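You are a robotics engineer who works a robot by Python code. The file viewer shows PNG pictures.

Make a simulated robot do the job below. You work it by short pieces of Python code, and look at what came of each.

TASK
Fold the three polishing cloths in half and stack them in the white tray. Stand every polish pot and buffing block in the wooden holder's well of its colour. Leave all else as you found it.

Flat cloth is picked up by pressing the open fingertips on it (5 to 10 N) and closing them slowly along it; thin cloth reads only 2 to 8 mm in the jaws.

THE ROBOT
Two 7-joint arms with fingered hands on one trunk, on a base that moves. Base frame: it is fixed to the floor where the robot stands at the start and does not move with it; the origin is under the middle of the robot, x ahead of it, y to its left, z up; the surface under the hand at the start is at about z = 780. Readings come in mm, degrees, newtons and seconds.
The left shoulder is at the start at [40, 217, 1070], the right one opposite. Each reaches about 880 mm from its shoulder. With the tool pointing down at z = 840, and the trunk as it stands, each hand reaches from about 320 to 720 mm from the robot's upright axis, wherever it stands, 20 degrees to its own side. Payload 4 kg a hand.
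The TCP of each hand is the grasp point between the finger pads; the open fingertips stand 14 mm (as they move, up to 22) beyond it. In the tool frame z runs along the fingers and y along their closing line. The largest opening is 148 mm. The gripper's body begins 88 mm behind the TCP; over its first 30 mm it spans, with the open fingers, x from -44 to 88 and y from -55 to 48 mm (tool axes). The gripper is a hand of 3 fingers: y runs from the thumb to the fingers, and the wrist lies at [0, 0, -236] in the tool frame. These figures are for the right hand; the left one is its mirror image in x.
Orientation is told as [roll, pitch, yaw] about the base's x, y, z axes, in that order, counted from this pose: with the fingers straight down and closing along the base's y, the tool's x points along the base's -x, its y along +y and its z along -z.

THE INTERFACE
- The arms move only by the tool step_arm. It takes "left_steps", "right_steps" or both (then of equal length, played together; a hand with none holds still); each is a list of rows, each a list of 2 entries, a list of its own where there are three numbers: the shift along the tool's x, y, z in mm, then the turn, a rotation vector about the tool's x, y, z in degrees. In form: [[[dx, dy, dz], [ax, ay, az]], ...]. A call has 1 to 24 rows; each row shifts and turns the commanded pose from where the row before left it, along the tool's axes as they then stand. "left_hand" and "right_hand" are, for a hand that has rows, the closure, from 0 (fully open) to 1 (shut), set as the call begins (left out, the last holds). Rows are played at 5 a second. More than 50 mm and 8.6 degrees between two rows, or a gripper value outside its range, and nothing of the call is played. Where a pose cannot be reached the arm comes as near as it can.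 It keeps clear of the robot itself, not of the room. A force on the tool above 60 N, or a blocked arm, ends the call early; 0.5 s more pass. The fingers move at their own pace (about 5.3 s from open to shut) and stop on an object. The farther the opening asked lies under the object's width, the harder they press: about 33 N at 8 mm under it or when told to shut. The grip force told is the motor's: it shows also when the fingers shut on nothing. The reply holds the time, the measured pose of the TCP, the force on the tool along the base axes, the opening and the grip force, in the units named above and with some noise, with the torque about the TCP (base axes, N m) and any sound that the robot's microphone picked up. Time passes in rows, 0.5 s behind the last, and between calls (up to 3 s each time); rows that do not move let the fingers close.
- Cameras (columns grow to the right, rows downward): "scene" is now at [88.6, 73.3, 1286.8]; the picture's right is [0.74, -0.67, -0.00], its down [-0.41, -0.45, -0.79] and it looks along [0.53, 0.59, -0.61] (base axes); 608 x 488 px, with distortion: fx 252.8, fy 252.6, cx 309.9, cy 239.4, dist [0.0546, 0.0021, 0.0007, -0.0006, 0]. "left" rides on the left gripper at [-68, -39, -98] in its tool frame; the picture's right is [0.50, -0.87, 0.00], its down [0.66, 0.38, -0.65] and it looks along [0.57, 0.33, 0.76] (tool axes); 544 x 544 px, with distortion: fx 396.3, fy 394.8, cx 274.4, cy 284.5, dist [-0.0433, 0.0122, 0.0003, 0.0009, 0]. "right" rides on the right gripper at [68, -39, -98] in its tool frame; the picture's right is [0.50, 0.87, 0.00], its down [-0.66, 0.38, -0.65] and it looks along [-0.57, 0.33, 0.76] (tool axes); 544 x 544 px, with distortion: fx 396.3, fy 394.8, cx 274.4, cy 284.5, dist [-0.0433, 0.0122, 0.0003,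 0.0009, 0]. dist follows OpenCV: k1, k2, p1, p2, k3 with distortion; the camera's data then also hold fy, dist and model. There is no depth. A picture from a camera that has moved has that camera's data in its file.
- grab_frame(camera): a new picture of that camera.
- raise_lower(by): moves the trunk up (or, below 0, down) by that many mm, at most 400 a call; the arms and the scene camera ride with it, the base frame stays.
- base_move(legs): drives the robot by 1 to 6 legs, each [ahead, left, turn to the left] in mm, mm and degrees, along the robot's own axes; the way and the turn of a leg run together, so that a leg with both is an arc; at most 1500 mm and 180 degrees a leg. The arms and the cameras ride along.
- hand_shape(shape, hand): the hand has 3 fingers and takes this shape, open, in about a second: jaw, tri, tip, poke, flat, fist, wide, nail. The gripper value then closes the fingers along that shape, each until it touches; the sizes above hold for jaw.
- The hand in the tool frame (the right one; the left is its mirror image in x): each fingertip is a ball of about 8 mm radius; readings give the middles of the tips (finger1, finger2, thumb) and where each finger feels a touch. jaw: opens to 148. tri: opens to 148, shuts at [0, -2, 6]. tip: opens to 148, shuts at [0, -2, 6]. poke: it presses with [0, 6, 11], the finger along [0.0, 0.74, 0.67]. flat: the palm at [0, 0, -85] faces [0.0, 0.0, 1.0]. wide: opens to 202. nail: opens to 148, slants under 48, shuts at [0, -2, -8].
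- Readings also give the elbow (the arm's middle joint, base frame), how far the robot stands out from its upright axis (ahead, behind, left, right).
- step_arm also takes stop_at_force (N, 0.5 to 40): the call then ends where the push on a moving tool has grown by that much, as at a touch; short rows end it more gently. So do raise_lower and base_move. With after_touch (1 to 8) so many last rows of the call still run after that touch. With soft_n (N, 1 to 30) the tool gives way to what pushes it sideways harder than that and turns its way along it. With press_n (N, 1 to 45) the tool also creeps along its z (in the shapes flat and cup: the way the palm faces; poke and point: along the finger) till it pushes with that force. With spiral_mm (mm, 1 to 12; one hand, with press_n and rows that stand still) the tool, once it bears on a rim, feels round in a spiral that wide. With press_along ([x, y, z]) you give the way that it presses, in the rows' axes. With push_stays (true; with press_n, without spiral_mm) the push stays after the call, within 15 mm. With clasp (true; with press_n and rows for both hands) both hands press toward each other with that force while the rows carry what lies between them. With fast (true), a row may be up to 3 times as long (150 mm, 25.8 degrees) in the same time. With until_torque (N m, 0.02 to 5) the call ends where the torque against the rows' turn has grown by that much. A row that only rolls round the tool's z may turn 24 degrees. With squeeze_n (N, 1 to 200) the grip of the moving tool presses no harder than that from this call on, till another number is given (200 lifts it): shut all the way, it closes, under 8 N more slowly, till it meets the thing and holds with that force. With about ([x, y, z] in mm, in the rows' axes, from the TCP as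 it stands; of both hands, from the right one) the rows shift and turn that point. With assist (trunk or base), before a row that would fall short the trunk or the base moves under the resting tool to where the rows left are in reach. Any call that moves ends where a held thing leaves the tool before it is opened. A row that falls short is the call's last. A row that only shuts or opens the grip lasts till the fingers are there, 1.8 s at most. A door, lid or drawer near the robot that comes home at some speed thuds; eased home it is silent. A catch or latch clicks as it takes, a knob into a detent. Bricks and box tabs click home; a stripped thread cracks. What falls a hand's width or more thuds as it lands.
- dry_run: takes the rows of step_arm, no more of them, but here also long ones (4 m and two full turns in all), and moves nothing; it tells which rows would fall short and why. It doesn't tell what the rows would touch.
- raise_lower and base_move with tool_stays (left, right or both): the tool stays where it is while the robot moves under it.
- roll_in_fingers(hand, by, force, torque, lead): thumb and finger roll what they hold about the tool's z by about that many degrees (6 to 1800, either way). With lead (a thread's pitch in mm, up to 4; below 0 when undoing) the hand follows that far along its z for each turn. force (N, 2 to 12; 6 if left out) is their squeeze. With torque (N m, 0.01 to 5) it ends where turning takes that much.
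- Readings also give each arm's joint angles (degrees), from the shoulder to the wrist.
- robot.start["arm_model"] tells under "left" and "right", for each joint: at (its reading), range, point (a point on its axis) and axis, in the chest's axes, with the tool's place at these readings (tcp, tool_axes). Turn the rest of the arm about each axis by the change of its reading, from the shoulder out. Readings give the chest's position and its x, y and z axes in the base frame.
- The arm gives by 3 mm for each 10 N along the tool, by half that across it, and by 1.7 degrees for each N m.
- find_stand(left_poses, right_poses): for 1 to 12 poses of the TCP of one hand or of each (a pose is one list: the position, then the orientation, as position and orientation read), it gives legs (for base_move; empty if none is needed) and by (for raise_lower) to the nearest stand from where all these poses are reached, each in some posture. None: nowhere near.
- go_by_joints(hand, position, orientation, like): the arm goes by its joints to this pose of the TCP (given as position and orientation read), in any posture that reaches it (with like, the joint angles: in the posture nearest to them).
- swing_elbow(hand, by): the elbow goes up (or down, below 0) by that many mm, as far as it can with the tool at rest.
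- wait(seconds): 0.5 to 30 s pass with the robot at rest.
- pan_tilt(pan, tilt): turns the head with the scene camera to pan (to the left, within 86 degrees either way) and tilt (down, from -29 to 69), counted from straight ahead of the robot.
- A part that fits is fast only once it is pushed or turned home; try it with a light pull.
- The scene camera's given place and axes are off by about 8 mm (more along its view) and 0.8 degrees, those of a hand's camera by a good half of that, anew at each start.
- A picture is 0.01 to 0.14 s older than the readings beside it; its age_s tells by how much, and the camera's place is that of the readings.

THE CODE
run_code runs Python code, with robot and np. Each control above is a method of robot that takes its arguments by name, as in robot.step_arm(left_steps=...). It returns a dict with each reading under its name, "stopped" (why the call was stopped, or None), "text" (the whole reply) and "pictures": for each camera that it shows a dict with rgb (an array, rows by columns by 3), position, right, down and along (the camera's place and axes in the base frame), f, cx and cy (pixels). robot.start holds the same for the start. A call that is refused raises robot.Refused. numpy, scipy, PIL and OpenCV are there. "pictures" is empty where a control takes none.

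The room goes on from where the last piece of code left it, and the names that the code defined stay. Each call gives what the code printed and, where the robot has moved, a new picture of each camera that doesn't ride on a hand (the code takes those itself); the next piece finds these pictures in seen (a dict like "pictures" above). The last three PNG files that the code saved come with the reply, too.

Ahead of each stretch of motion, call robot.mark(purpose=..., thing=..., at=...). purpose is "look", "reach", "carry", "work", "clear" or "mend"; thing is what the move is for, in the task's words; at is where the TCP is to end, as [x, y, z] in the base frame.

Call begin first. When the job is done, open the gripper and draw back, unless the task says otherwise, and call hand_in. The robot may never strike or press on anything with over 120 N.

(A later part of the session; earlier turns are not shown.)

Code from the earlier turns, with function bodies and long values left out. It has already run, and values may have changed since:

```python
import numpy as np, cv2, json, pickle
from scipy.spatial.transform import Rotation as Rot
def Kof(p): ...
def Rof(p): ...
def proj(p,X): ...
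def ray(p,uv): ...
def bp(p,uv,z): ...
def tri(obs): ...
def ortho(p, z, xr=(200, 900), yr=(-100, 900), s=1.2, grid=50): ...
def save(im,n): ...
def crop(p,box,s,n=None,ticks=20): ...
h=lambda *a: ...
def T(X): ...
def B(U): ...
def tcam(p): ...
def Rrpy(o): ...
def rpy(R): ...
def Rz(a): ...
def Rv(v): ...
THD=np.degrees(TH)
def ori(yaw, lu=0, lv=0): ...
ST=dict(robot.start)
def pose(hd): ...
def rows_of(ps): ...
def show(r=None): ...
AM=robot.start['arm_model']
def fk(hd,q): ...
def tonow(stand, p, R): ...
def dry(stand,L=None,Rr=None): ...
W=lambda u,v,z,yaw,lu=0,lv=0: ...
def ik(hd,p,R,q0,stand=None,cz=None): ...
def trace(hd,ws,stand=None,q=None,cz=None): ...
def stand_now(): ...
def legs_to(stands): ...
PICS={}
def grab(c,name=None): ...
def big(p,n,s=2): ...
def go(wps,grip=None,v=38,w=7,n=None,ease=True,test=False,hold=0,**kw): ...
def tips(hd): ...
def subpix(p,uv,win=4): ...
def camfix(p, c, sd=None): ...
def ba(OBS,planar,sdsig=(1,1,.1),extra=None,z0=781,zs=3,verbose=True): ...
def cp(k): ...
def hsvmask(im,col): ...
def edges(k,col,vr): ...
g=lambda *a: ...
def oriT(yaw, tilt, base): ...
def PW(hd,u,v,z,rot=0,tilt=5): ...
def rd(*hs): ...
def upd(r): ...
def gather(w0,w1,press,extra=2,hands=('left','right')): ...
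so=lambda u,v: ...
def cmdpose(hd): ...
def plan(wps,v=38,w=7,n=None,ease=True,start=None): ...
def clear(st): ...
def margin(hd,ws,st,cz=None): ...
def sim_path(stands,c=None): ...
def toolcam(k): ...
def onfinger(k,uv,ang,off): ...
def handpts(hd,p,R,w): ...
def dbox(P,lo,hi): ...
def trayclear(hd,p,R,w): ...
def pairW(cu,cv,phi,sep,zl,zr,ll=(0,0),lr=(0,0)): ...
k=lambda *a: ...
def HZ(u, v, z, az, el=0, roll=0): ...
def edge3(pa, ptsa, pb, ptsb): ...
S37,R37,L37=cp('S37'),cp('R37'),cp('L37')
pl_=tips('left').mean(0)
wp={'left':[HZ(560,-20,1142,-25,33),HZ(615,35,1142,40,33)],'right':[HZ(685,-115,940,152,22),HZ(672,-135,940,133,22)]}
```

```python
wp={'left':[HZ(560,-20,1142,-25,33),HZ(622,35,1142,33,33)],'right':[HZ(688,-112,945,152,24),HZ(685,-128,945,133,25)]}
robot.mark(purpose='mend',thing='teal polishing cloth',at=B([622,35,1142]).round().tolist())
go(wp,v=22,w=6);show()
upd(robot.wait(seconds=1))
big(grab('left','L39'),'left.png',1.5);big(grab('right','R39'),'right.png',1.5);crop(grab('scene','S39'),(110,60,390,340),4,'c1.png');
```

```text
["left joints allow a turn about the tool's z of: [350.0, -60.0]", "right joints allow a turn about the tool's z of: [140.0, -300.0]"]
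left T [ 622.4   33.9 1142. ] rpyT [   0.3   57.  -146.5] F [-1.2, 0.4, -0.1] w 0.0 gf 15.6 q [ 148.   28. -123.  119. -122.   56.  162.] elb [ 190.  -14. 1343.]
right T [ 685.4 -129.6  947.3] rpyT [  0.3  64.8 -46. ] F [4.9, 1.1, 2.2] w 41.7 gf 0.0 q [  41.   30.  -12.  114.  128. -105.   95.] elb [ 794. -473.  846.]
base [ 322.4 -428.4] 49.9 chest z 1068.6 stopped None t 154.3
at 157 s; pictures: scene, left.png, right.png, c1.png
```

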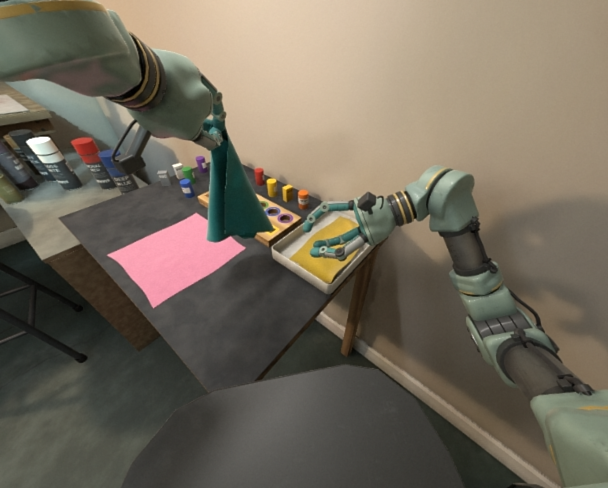

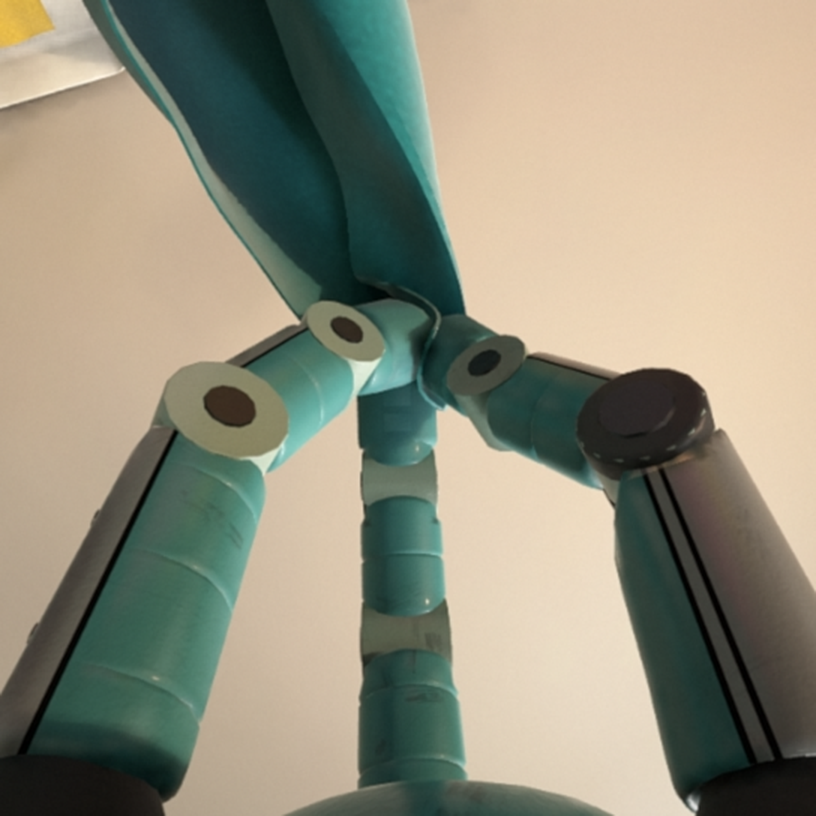

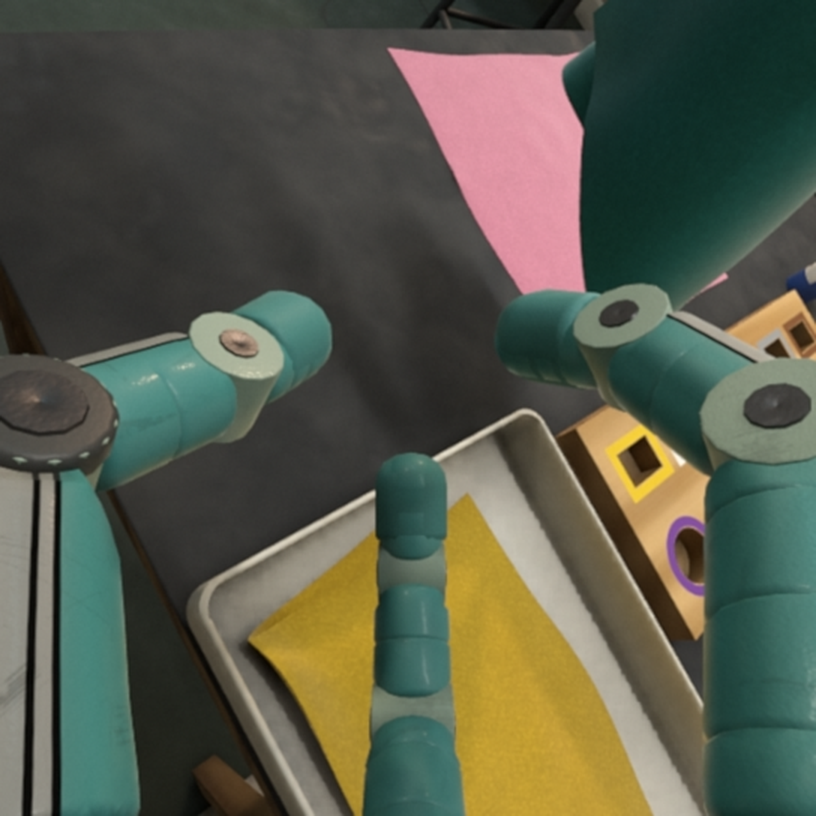

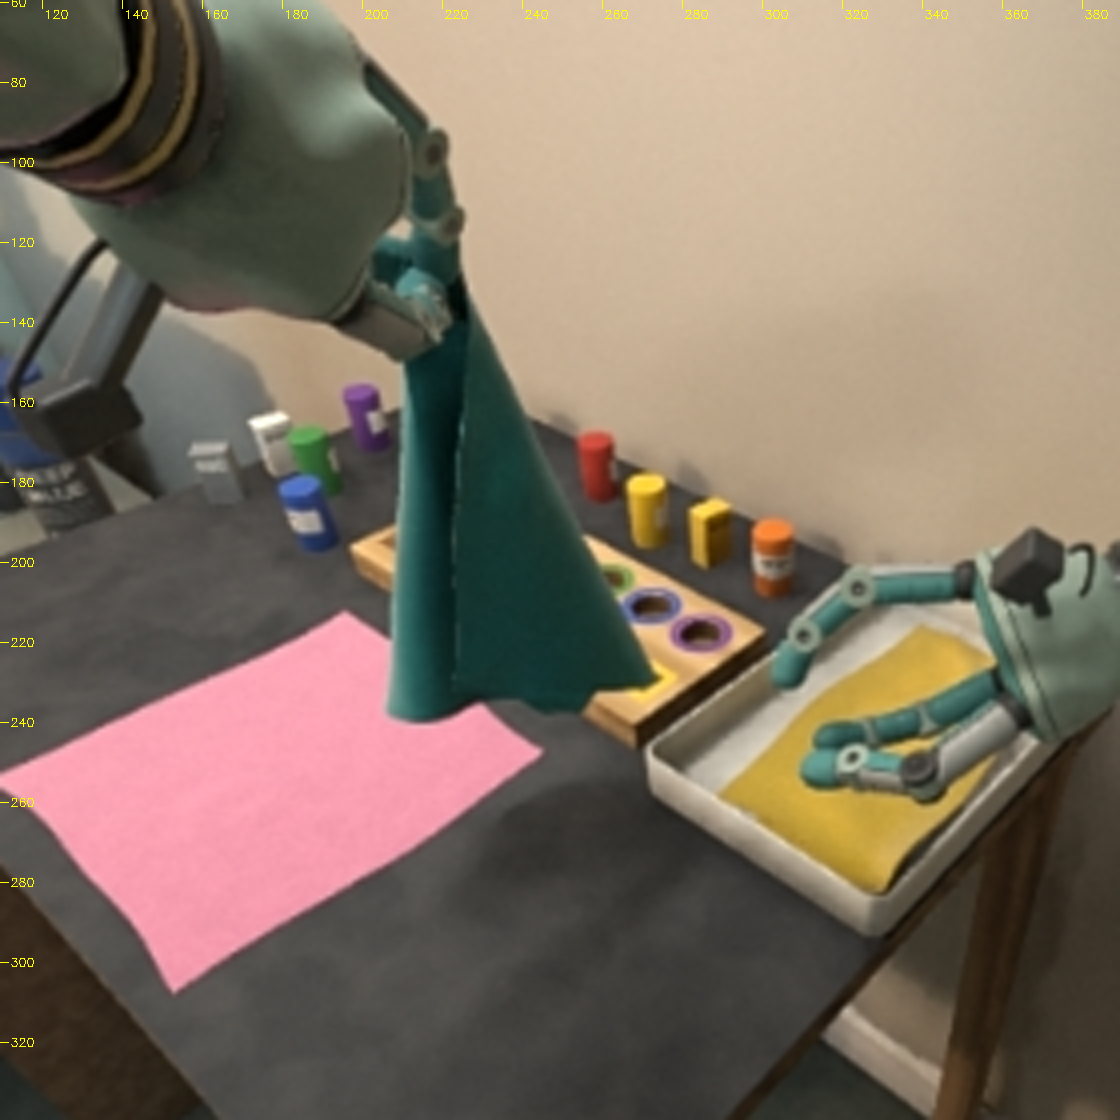

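```python
S39,R39,L39=cp('S39'),cp('R39'),cp('L39');pl_=tips('left').mean(0);print(pl_,T(R39['position']),T(L39['position']))
for n,ob in {'rf':[(S39,(222.5,235)),(R39,g(597,12))],'lobe':[(S39,(207,238)),(R39,g(563,73))],'lobe2':[(S39,(214,240)),(R39,g(563,73))]}.items():
    X,e=tri(ob);print(n,T(X),e,np.linalg.norm(T(X)-pl_))
edge3(R39,[g(590,80),g(583,130),g(580,200),g(585,280)],S39,[(222.5,235),(232,234),(243,235),(256,233),(274,230)])
edge3(L39,[g(95,10),g(135,75),g(175,130),g(230,225)],S39,[(226,137),(225,160),(223.5,180),(223,205),(222.5,235)])
crop(PICS['S39'],(195,120,285,250),8,'c1.png',10);crop(PICS['R39'],(340,0,544,230),4.5,'c2.png');
```

```text
[ 625.7   36.8 1135.6] [ 694.8 -199.  1050.8] [ 500.7   -0.  1140.5]
rf [577.5  22.3 949.6] [3.6, 3.6] 192.6760476786486
lobe [565.   68.5 911.3] [5.5, 5.5] 234.48918021530363
lobe2 [570.9  52.4 916. ] [1.7, 1.7] 226.90118632193762
[586.7  41.6 928. ] [0.2, 0.2]
[608.5  19.6 926.8] [0.0, 0.0]
[637.7  -9.9 929.2] [0.0, 0.0]
[665.7 -30.4 929.4] [0.4, 0.4]
[ 598.9    5.2 1065.2] [0.1, 0.1]
[ 603.5    7.  1073.9] [0.0, 0.0]
[ 608.6    9.7 1081.9] [0.0, 0.0]
[ 616.4   12.3 1098.1] [0.0, 0.0]
at 157 s; pictures: c1.png, c2.png
```

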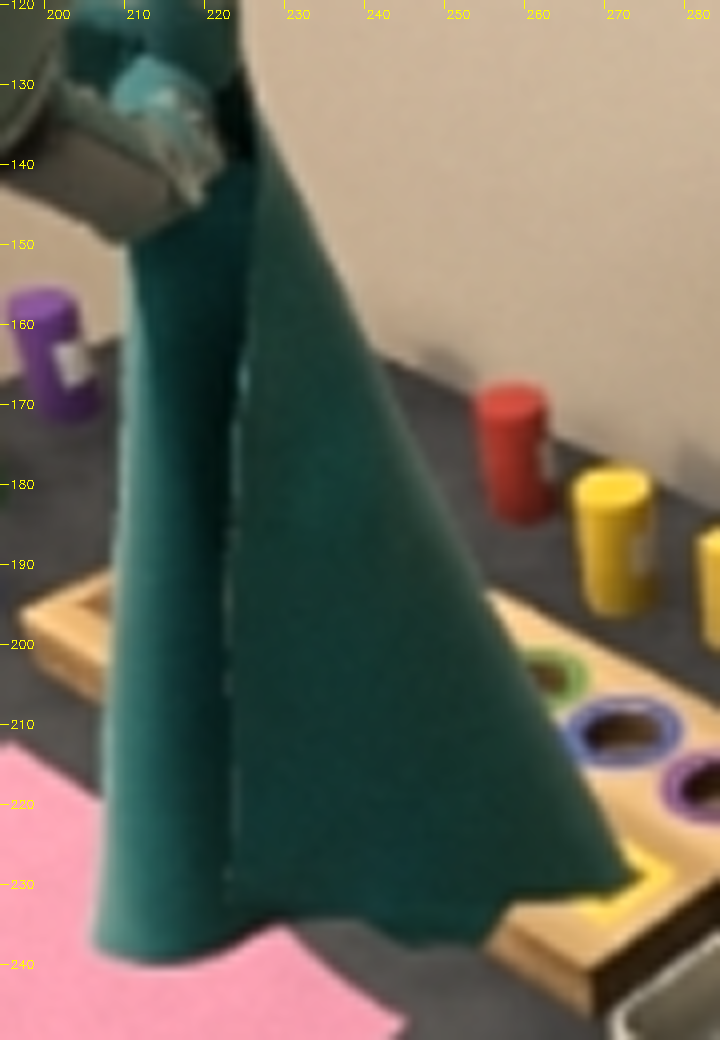

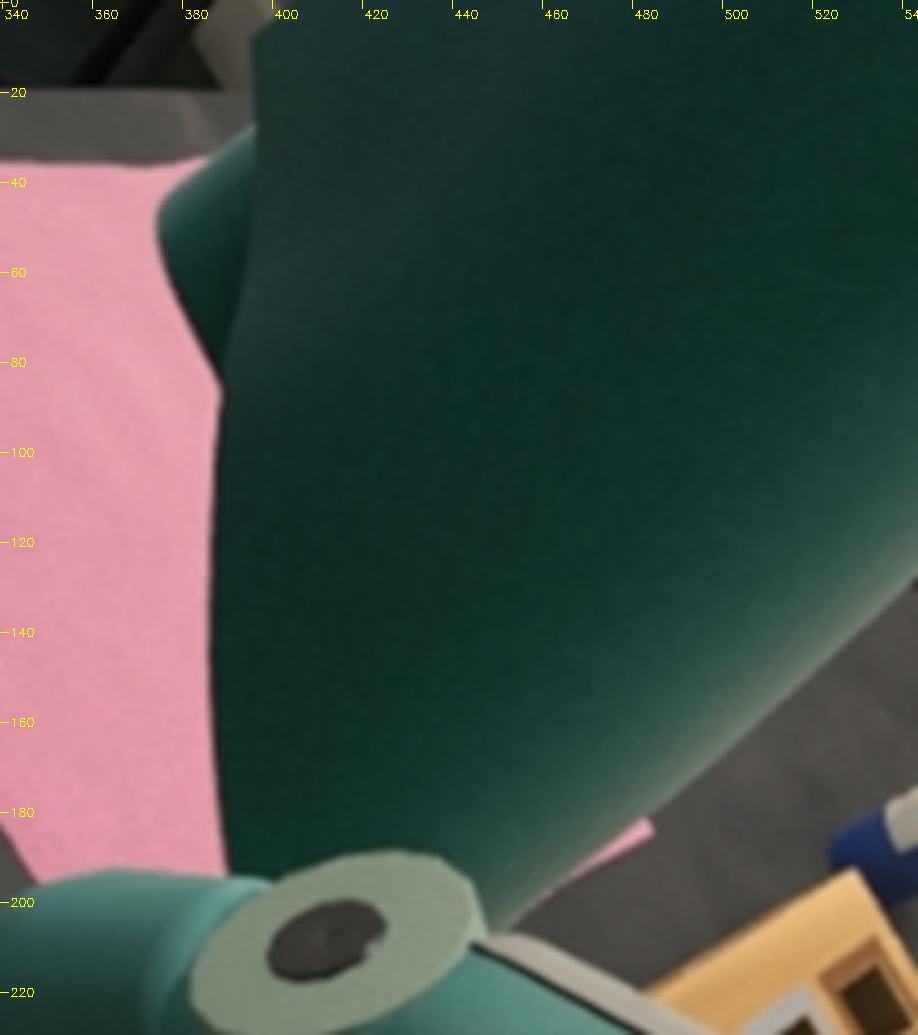

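```python
d=ray(R39,(395,10))[0]
for t in range(240,380,15):
    X=R39['position']+d*t;print(t,T(X),np.linalg.norm(T(X)-pl_).round(),proj(S39,X))
im=PICS['S39']['rgb'][130:250,195:285].astype(float);im=np.clip((im/110)**.8*255,0,255).astype(np.uint8)
q=dict(PICS['S39']);q['rgb']=PICS['S39']['rgb'].copy();q['rgb'][130:250,195:285]=im;crop(q,(195,130,285,250),9,'c1.png',10)
q=dict(PICS['R39']);q['rgb']=np.clip((PICS['R39']['rgb']/90.)**.8*255,0,255).astype(np.uint8);crop(q,(340,0,544,230),4.5,'c2.png');
```

```text
240 [591.6  -1.4 962. ] 181.0 [[234.4 230. ]]
255 [585.1  11.  956.4] 186.0 [[228.2 231.1]]
270 [578.7  23.3 950.9] 191.0 [[222.2 232.2]]
285 [572.2  35.7 945.3] 198.0 [[216.2 233.3]]
300 [565.7  48.  939.8] 205.0 [[210.4 234.4]]
315 [559.3  60.4 934.2] 213.0 [[204.7 235.4]]
330 [552.8  72.7 928.7] 222.0 [[199.1 236.4]]
345 [546.4  85.1 923.1] 232.0 [[193.6 237.4]]
360 [539.9  97.4 917.6] 242.0 [[188.2 238.4]]
375 [533.5 109.8 912. ] 253.0 [[182.9 239.4]]
at 157 s; pictures: c1.png, c2.png
```

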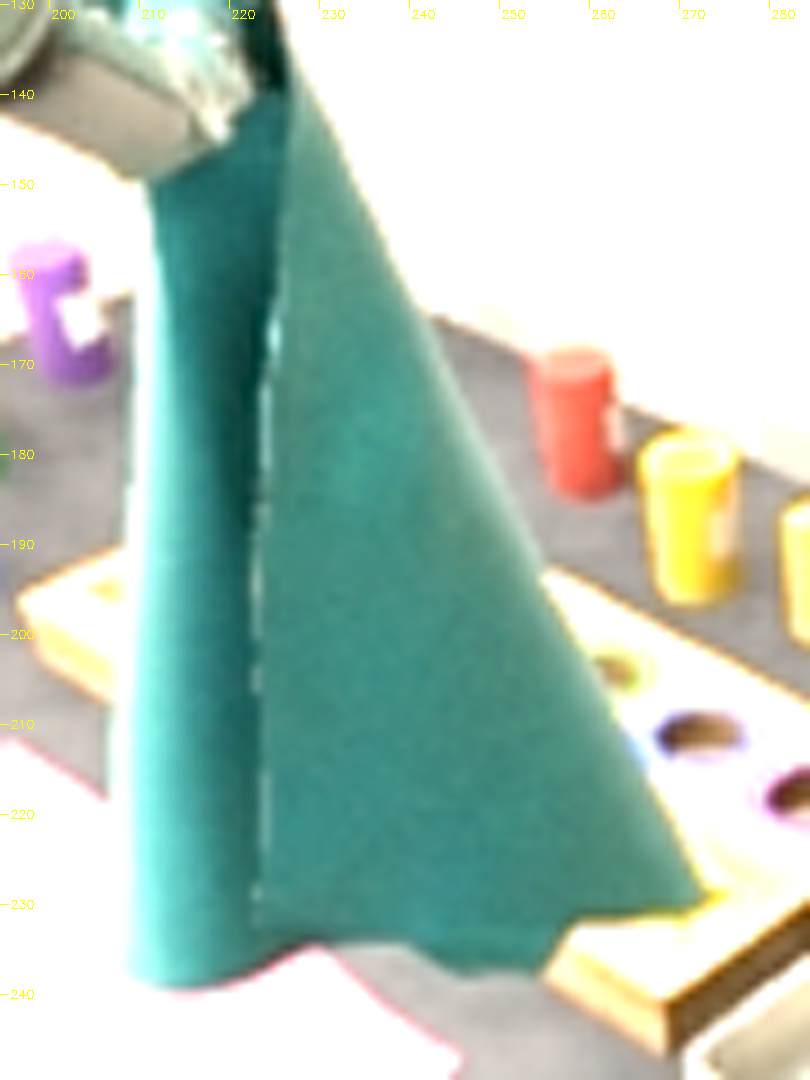

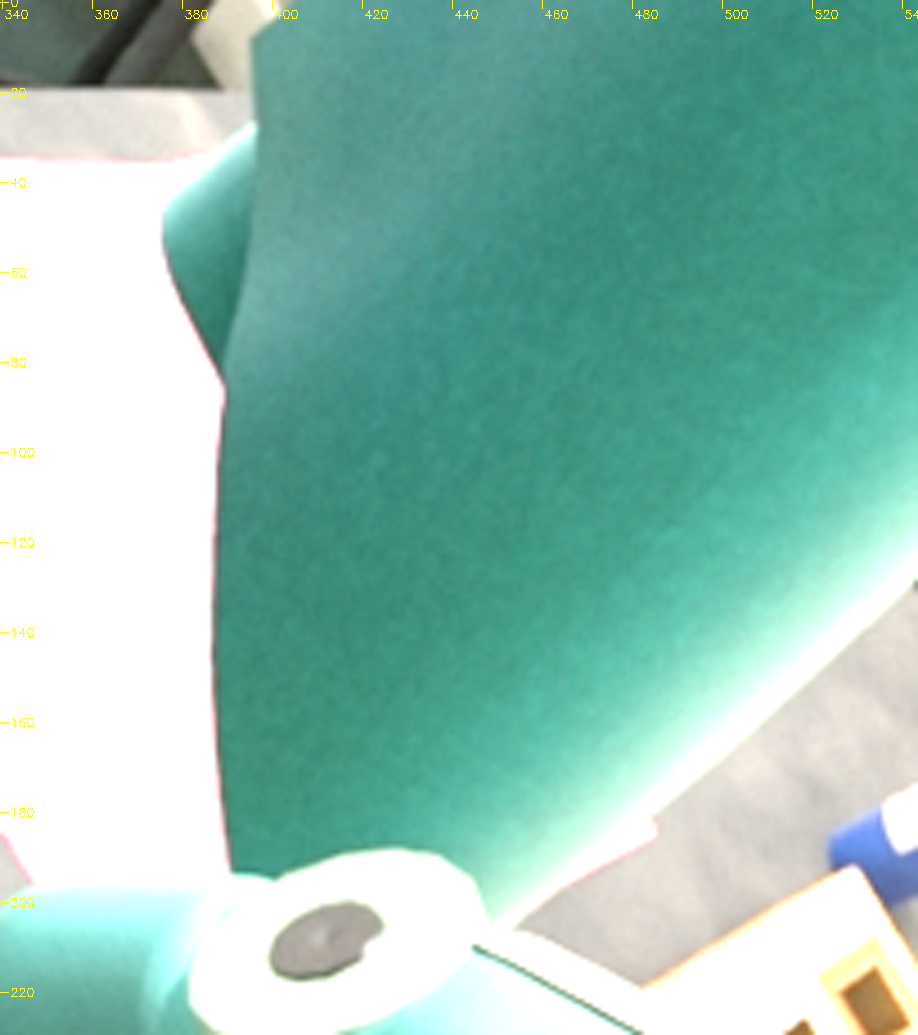

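```python
for uv,z in (((396,30),948),((394,60),944),((388,90),938),((386,130),932),((388,180),925)): print(T(bp(R39,uv,z)),proj(S39,bp(R39,uv,z)))
wp={'left':[HZ(630,38,1225,30,31),HZ(640,40,1300,28,30)],'right':[HZ(635,-115,990,100,-8,-40),HZ(596,5,1065,58,-48,-90)]}
go(wp,test=True);q=trace('right',[x for x in plan(wp)['right'][::3]]+[wp['right'][-1],HZ(603,18,1122,58,-48,-90)]);trace('left',wp['left'])
```

```text
[589.3  18.4 948. ] [[228.5 231.7]]
[605.1   7.6 944. ] [[238.7 231.6]]
[618.3  -2.3 938. ] [[247.5 232.6]]
[637.3 -13.3 932. ] [[258.5 232.5]]
[661.  -23.6 925. ] [[270.5 231.5]]
22 rows: ['right hand would fall short: row 10, 11 (row 10: joint 4 at its end (1 is at the shoulder); short by 5.0 mm and 4.0 degrees; another posture of the arm reaches the last pose; with assist the robot looks for a place from which the rows are in reach)', 'left fingertips at the last pose, as now bent (base frame): [[609.0, 210.0, 1289.0], [615.0, 207.0, 1298.0], [606.0, 217.0, 1297.0]]']
right [ 684. -129.  947.] q [  41.   29.  -13.  114.  128. -105.   95.] err 0.0 elb [ 794. -471.  843.] wr [ 831. -283. 1047.]
right [ 666. -127.  960.] q [  32.   21.   -4.  128.  112. -102.   91.] err 0.0 elb [ 744. -467.  794.] wr [ 779. -322. 1030.]
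right [ 648. -122.  975.] q [ 22.   7.   3. 139.  95. -98.  76.] err 0.0 elb [ 654. -446.  744.] wr [ 720. -345.  996.]
right [ 634. -114.  992.] q [ 12.  -9.   5. 143.  81. -88.  48.] err 0.0 elb [ 540. -424.  722.] wr [ 668. -344.  957.]
right [ 622.  -98. 1009.] q [  4. -23.  -1. 144.  64. -75.  17.] err 4.7 elb [ 439. -403.  737.] wr [ 610. -322.  942.]
right [ 611.  -72. 1027.] q [ -1. -23. -17. 138.  38. -44.  -5.] err 0.0 elb [ 414. -421.  736.] wr [ 557. -281.  931.]
right [ 602.  -38. 1045.] q [  2. -23. -25. 125.  17. -12. -22.] err 0.0 elb [ 419. -409.  739.] wr [ 525. -215.  910.]
right [ 597.   -1. 1062.] q [ 10. -23. -29. 107.  19.  16. -53.] err 0.0 elb [ 449. -372.  749.] wr [ 513. -140.  892.]
right [ 596.    5. 1065.] q [ 12. -23. -29. 104.  17.  20. -55.] err 0.0 elb [ 455. -365.  752.] wr [ 513. -129.  890.]
right [ 603.   18. 1122.] q [ 21. -23. -31. 106.  57.  17. -92.] err 0.1 elb [ 484. -329.  770.] wr [ 520. -116.  947.]
left [ 630.   38. 1225.] q [ 150.   29. -118.  107. -107.   55.  141.] err 0.0 elb [ 179.  -22. 1350.] wr [ 455.  -63. 1346.]
left [ 640.   40. 1300.] q [ 150.   27. -113.   93.  -95.   60.  123.] err 0.0 elb [ 188.  -32. 1358.] wr [ 460.  -56. 1418.]
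at 158 s; pictures: scene
```

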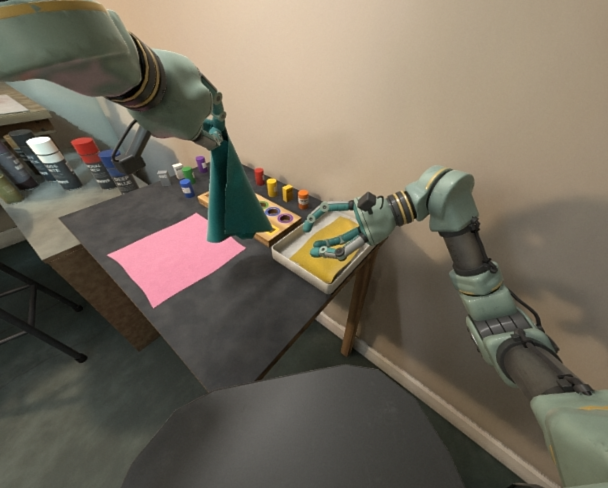

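```python
def UP(u,v,z,az,el,nout):
    a=np.radians(az);e=np.radians(el);zc=np.array([np.cos(a)*np.cos(e),np.sin(a)*np.cos(e),np.sin(e)])
    n=np.array([np.cos(np.radians(nout)),np.sin(np.radians(nout)),0]);y=n-zc*(n@zc);y/=np.linalg.norm(y)
    return B([u,v,z]),Rz(THD)@np.c_[np.cross(y,zc),y,zc]
Rg=UP(0,0,0,98,40,235)[1];print(T(Rg.T))
for rl in (0,-45,-90,-135,-180,45,90,135): print(rl,np.degrees(Rot.from_matrix(HZ(0,0,0,98,-40,rl)[1].T@Rg).magnitude()).round())
print([ (rl,np.degrees(Rot.from_matrix(HZ(0,0,0,98,-40,rl)[1].T@Rg).magnitude()).round()) for rl in range(-150,-100,5)])
```

```text
[[-0.6  0.4 -0.6]
 [-0.8 -0.5  0.4]
 [-0.1  0.8  0.6]]
0 145.0
-45 100.0
-90 55.0
-135 10.0
-180 35.0
45 170.0
90 125.0
135 80.0
[(-150, np.float64(5.0)), (-145, np.float64(0.0)), (-140, np.float64(5.0)), (-135, np.float64(10.0)), (-130, np.float64(15.0)), (-125, np.float64(20.0)), (-120, np.float64(25.0)), (-115, np.float64(30.0)), (-110, np.float64(35.0)), (-105, np.float64(40.0))]
at 158 s; pictures: none, as the robot has not moved
```

```python
def UP2(u,v,z,az,el,nout):
    p,R=UP(u,v,z,az,el,nout);return p,R@Rv([0,0,120])
print([ (rl,np.degrees(Rot.from_matrix(HZ(0,0,0,60,-40,rl)[1].T@UP2(0,0,0,60,40,265)[1]).magnitude()).round()) for rl in range(-60,120,15)])
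wp={'left':[HZ(650,28,1235,44,31),HZ(690,20,1300,60,30)],'right':[HZ(690,-95,985,100,-6,30),UP2(650,-40,1060,60,40,265)]}
go(wp,test=True)
q0=np.array(ST['right_joint angles']);q0,e,pts=ik('right',*pose('right'),[75,45,-60,114,115,-75,80]);print(q0.round(),e,pts[3])
q=trace('right',[x for x in plan(wp)['right'][::3]]+[wp['right'][-1],UP2(665,-13,1120,60,40,265)],q=q0);trace('left',wp['left'])
```

```text
[(-60, np.float64(126.0)), (-45, np.float64(111.0)), (-30, np.float64(96.0)), (-15, np.float64(81.0)), (0, np.float64(66.0)), (15, np.float64(51.0)), (30, np.float64(36.0)), (45, np.float64(21.0)), (60, np.float64(6.0)), (75, np.float64(9.0)), (90, np.float64(24.0)), (105, np.float64(39.0))]
17 rows: ok
[ 59.  52. -51. 114. 130. -63.  70.] 0.006947944449467394 [ 862.8 -547.5  959.7]
right [ 684. -129.  947.] q [ 59.  52. -51. 114. 130. -63.  71.] err 0.0 elb [ 863. -547.  959.] wr [ 831. -283. 1047.]
right [ 688. -121.  954.] q [ 50.  54. -47. 119. 120. -44.  75.] err 0.0 elb [ 852. -577.  934.] wr [ 818. -310. 1010.]
right [ 690. -108.  969.] q [ 35.  50. -36. 126.  90. -30. 102.] err 0.0 elb [ 823. -584.  878.] wr [ 779. -326.  977.]
right [690. -93. 987.] q [ 20.  28. -18. 133.  62. -43. 130.] err 0.0 elb [ 727. -535.  771.] wr [ 725. -324.  954.]
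right [ 680.  -74. 1013.] q [ 12.   6. -15. 131.  47. -34. 124.] err 0.0 elb [ 604. -476.  720.] wr [ 667. -289.  918.]
right [ 660.  -50. 1045.] q [  8. -15. -18. 125.  34. -15. 112.] err 0.0 elb [ 483. -412.  726.] wr [ 591. -227.  906.]
right [ 650.  -40. 1060.] q [  7. -22. -20. 120.  29.  -4. 107.] err 0.0 elb [ 445. -389.  741.] wr [ 560. -196.  909.]
right [ 665.  -13. 1120.] q [ 19. -23. -20. 119. -11. -15. 153.] err 0.1 elb [ 483. -337.  764.] wr [ 575. -169.  969.]
left [ 650.   28. 1235.] q [ 153.   18. -120.  102. -110.   66.  153.] err 0.0 elb [ 230.  -69. 1380.] wr [ 505. -112. 1356.]
left [ 690.   20. 1300.] q [ 154.    1. -122.   77. -103.   81.  144.] err 0.0 elb [ 310. -141. 1393.] wr [ 588. -157. 1418.]
at 158 s; pictures: scene
```

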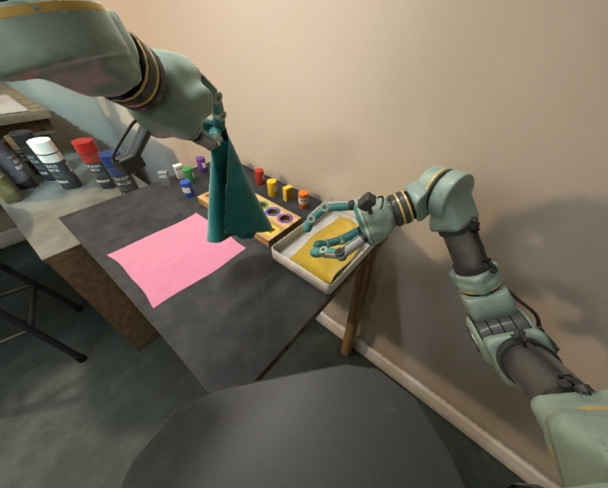

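```python
import inspect
show()
grab('scene','S40');grab('left','L40');grab('right','R40')
from PIL import Image
for n in ('S40','L40','R40'):
    im=Image.fromarray(PICS[n]['rgb']); im=im.resize((im.width*2,im.height*2),Image.LANCZOS); im.save(f'/tmp/{n}.png')
```

```text
left T [ 622.    34.6 1141.9] rpyT [   0.3   57.  -146.5] F [-1.0, 0.5, -0.1] w 0.0 gf 15.1 q [ 148.   28. -123.  119. -122.   56.  162.] elb [ 190.  -14. 1343.]
right T [ 685.5 -129.7  947.2] rpyT [  0.3  64.8 -46. ] F [5.0, 1.3, 2.1] w 41.7 gf 0.0 q [  41.   30.  -12.  114.  128. -105.   95.] elb [ 794. -473.  845.]
base [ 322.4 -428.4] 49.9 chest z 1068.6 stopped None t 155.5
at 158 s; pictures: S40.png, L40.png, R40.png
```

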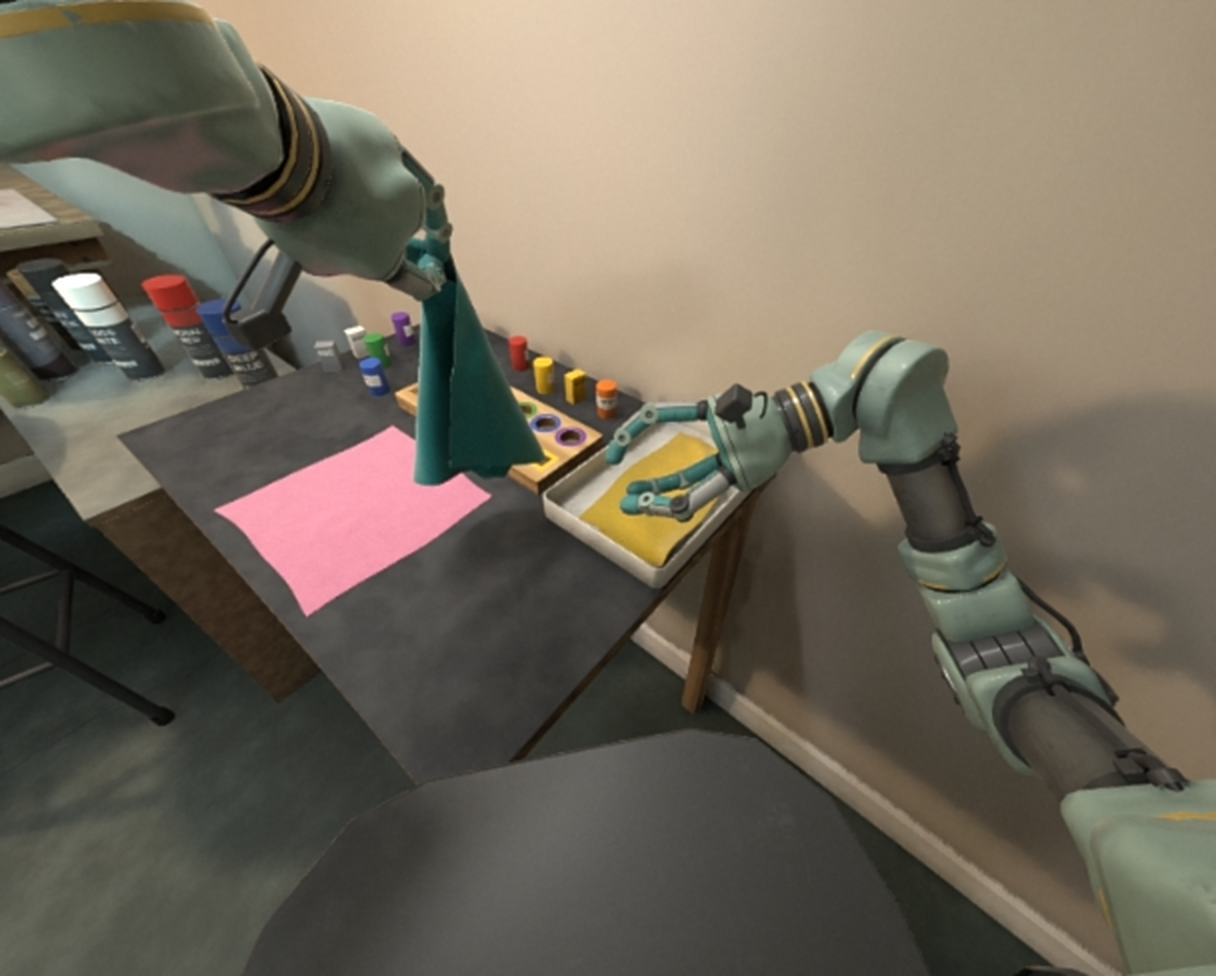

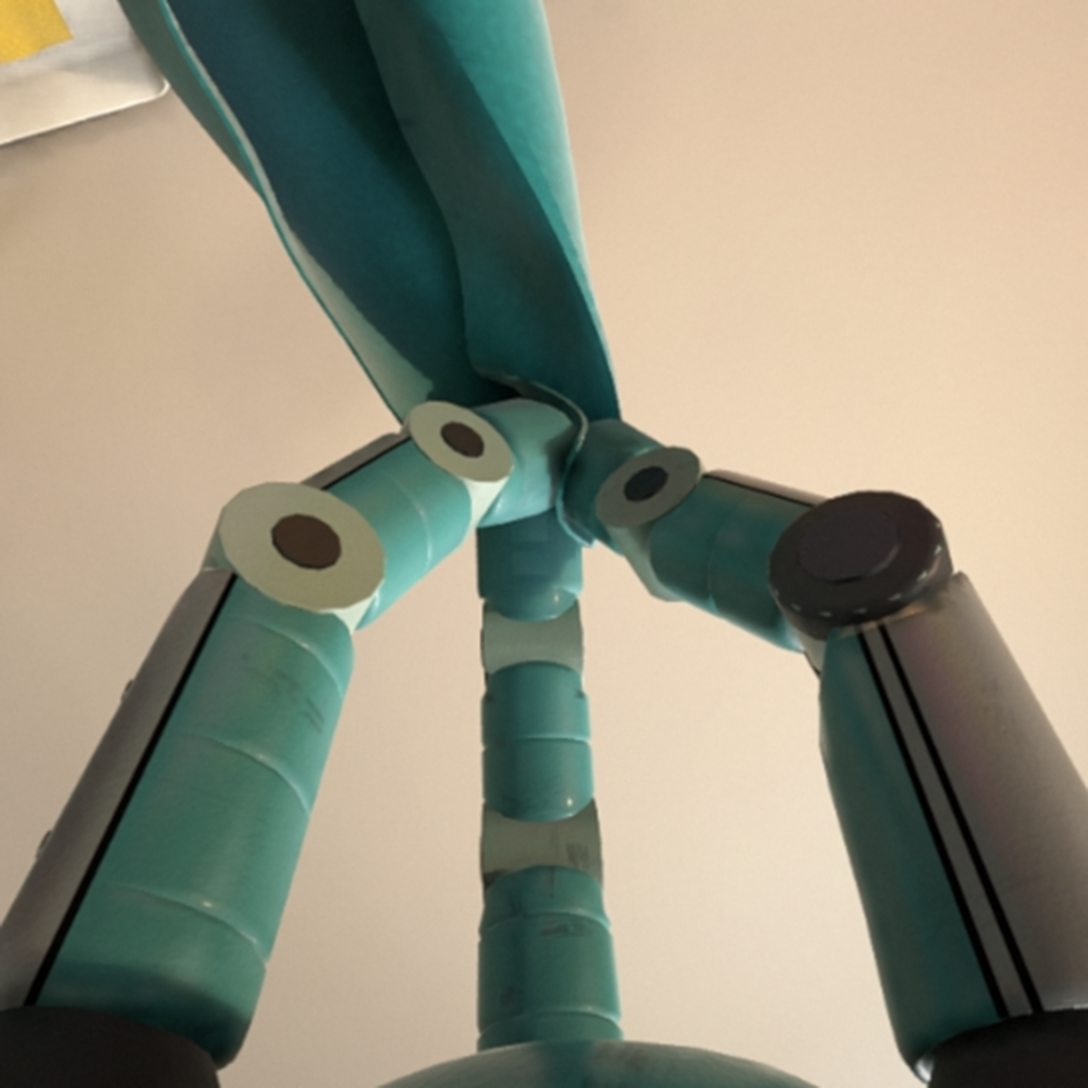

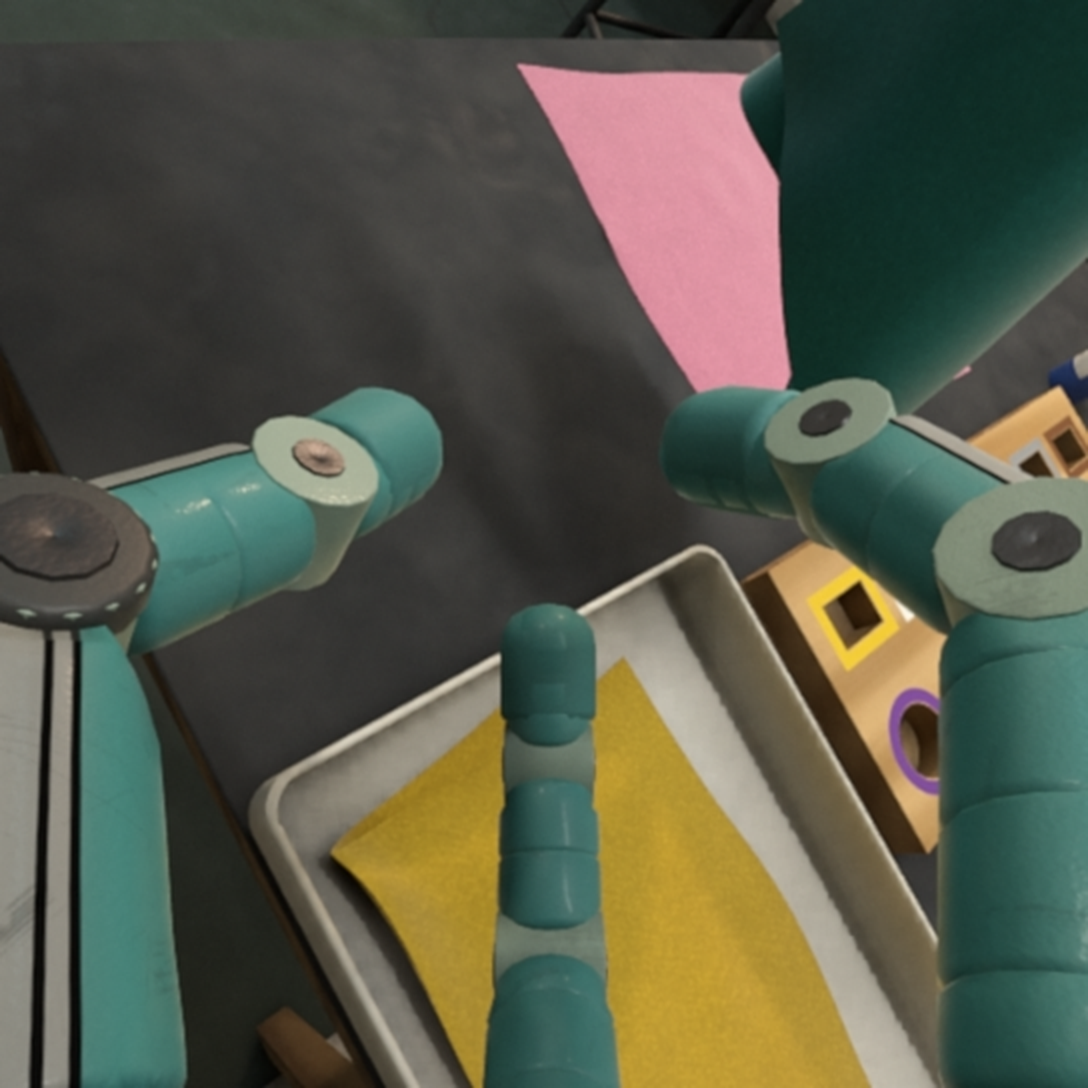

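```python
print(AM['right']['range'],AM['left']['range'])
L=[HZ(650,28,1235,44,31),HZ(690,20,1300,70,30)]
R_=[HZ(690,-95,985,100,-6,30),UP2(630,-40,1060,55,42,275),UP2(660,-13,1120,50,45,275)]
trace('left',L);trace('right',R_)
dry(None,L+[L[-1]],R_)
```

```text
[[-66.0, 170.0], [-23.0, 147.0], [-147.0, 147.0], [2.0, 144.0], [-164.0, 164.0], [-164.0, 164.0], [-172.0, 172.0]] [[-66.0, 170.0], [-23.0, 147.0], [-147.0, 147.0], [2.0, 144.0], [-164.0, 164.0], [-164.0, 164.0], [-172.0, 172.0]]
left [ 650.   28. 1235.] q [ 153.   18. -120.  102. -110.   66.  153.] err 0.0 elb [ 230.  -69. 1380.] wr [ 505. -112. 1356.]
left [ 690.   20. 1300.] q [ 154.   -6. -126.   69. -102.   90.  144.] err 0.0 elb [ 343. -168. 1387.] wr [ 620. -172. 1418.]
right [690. -95. 985.] q [ 19.  -3.   9. 133.  88. -88. 117.] err 0.0 elb [ 596. -417.  733.] wr [ 731. -326.  960.]
right [ 630.  -40. 1060.] q [  6. -23. -25. 118.  48.   7.  91.] err 0.0 elb [ 434. -392.  742.] wr [ 530. -184.  902.]
right [ 660.  -13. 1120.] q [ 19. -23. -24. 112.  77.  14.  60.] err 0.1 elb [ 482. -335.  766.] wr [ 553. -141.  953.]
every row is in reach
left fingertips at the last pose, as now bent (base frame): [[660.0, 204.0, 1289.0], [667.0, 207.0, 1298.0], [653.0, 208.0, 1297.0]]
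right fingertips at the last pose, as now bent (base frame): [[670.0, 162.0, 1117.0], [626.0, 186.0, 1114.0], [632.0, 149.0, 1145.0]]
at 158 s; pictures: scene
```

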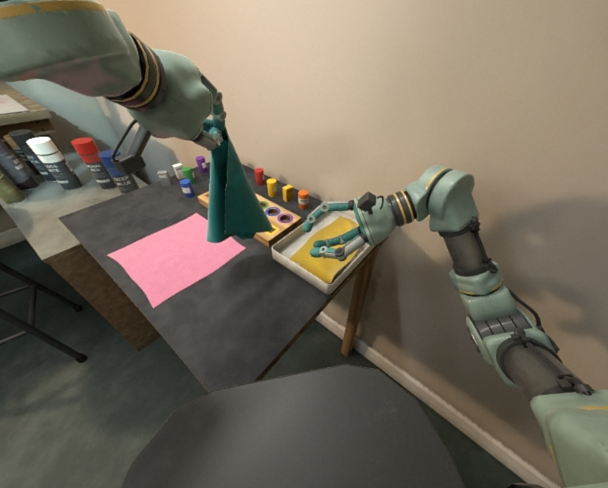

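```python
wp={'left':[HZ(650,28,1235,46,31),HZ(690,20,1300,66,30)],'right':[HZ(690,-100,985,100,-6,30),UP2(632,-52,1058,55,42,275)]}
go(wp,test=True)
robot.mark(purpose='mend',thing='teal polishing cloth',at=wp['right'][-1][0].round().tolist())
go(wp,v=30,w=6.5,hold=2);show()
grab('scene','S41');grab('left','L41');grab('right','R41')
for n in ('S41','L41','R41'): big(PICS[n],f'/tmp/{n}.png')
```

```text
19 rows: ok
["left joints allow a turn about the tool's z of: [310.0, -30.0]", "right joints allow a turn about the tool's z of: [130.0, -220.0]"]
left T [ 689.8   20.3 1299.7] rpyT [  -0.5   60.3 -114.5] F [-1.4, -0.3, 0.7] w 0.0 gf 15.0 q [ 153.   -2. -120.   73. -108.   90.  144.] elb [ 326. -146. 1388.]
right T [ 634.   -52.5 1059.3] rpyT [-132.2    6.3  139.2] F [7.6, 1.8, 2.3] w 41.7 gf 0.2 q [ 42.  14. -71. 121.  77.  83.  42.] elb [ 715. -384.  807.]
base [ 322.4 -428.4] 49.9 chest z 1069.4 stopped None t 164.2
at 165 s; pictures: scene, S41.png, L41.png, R41.png
```

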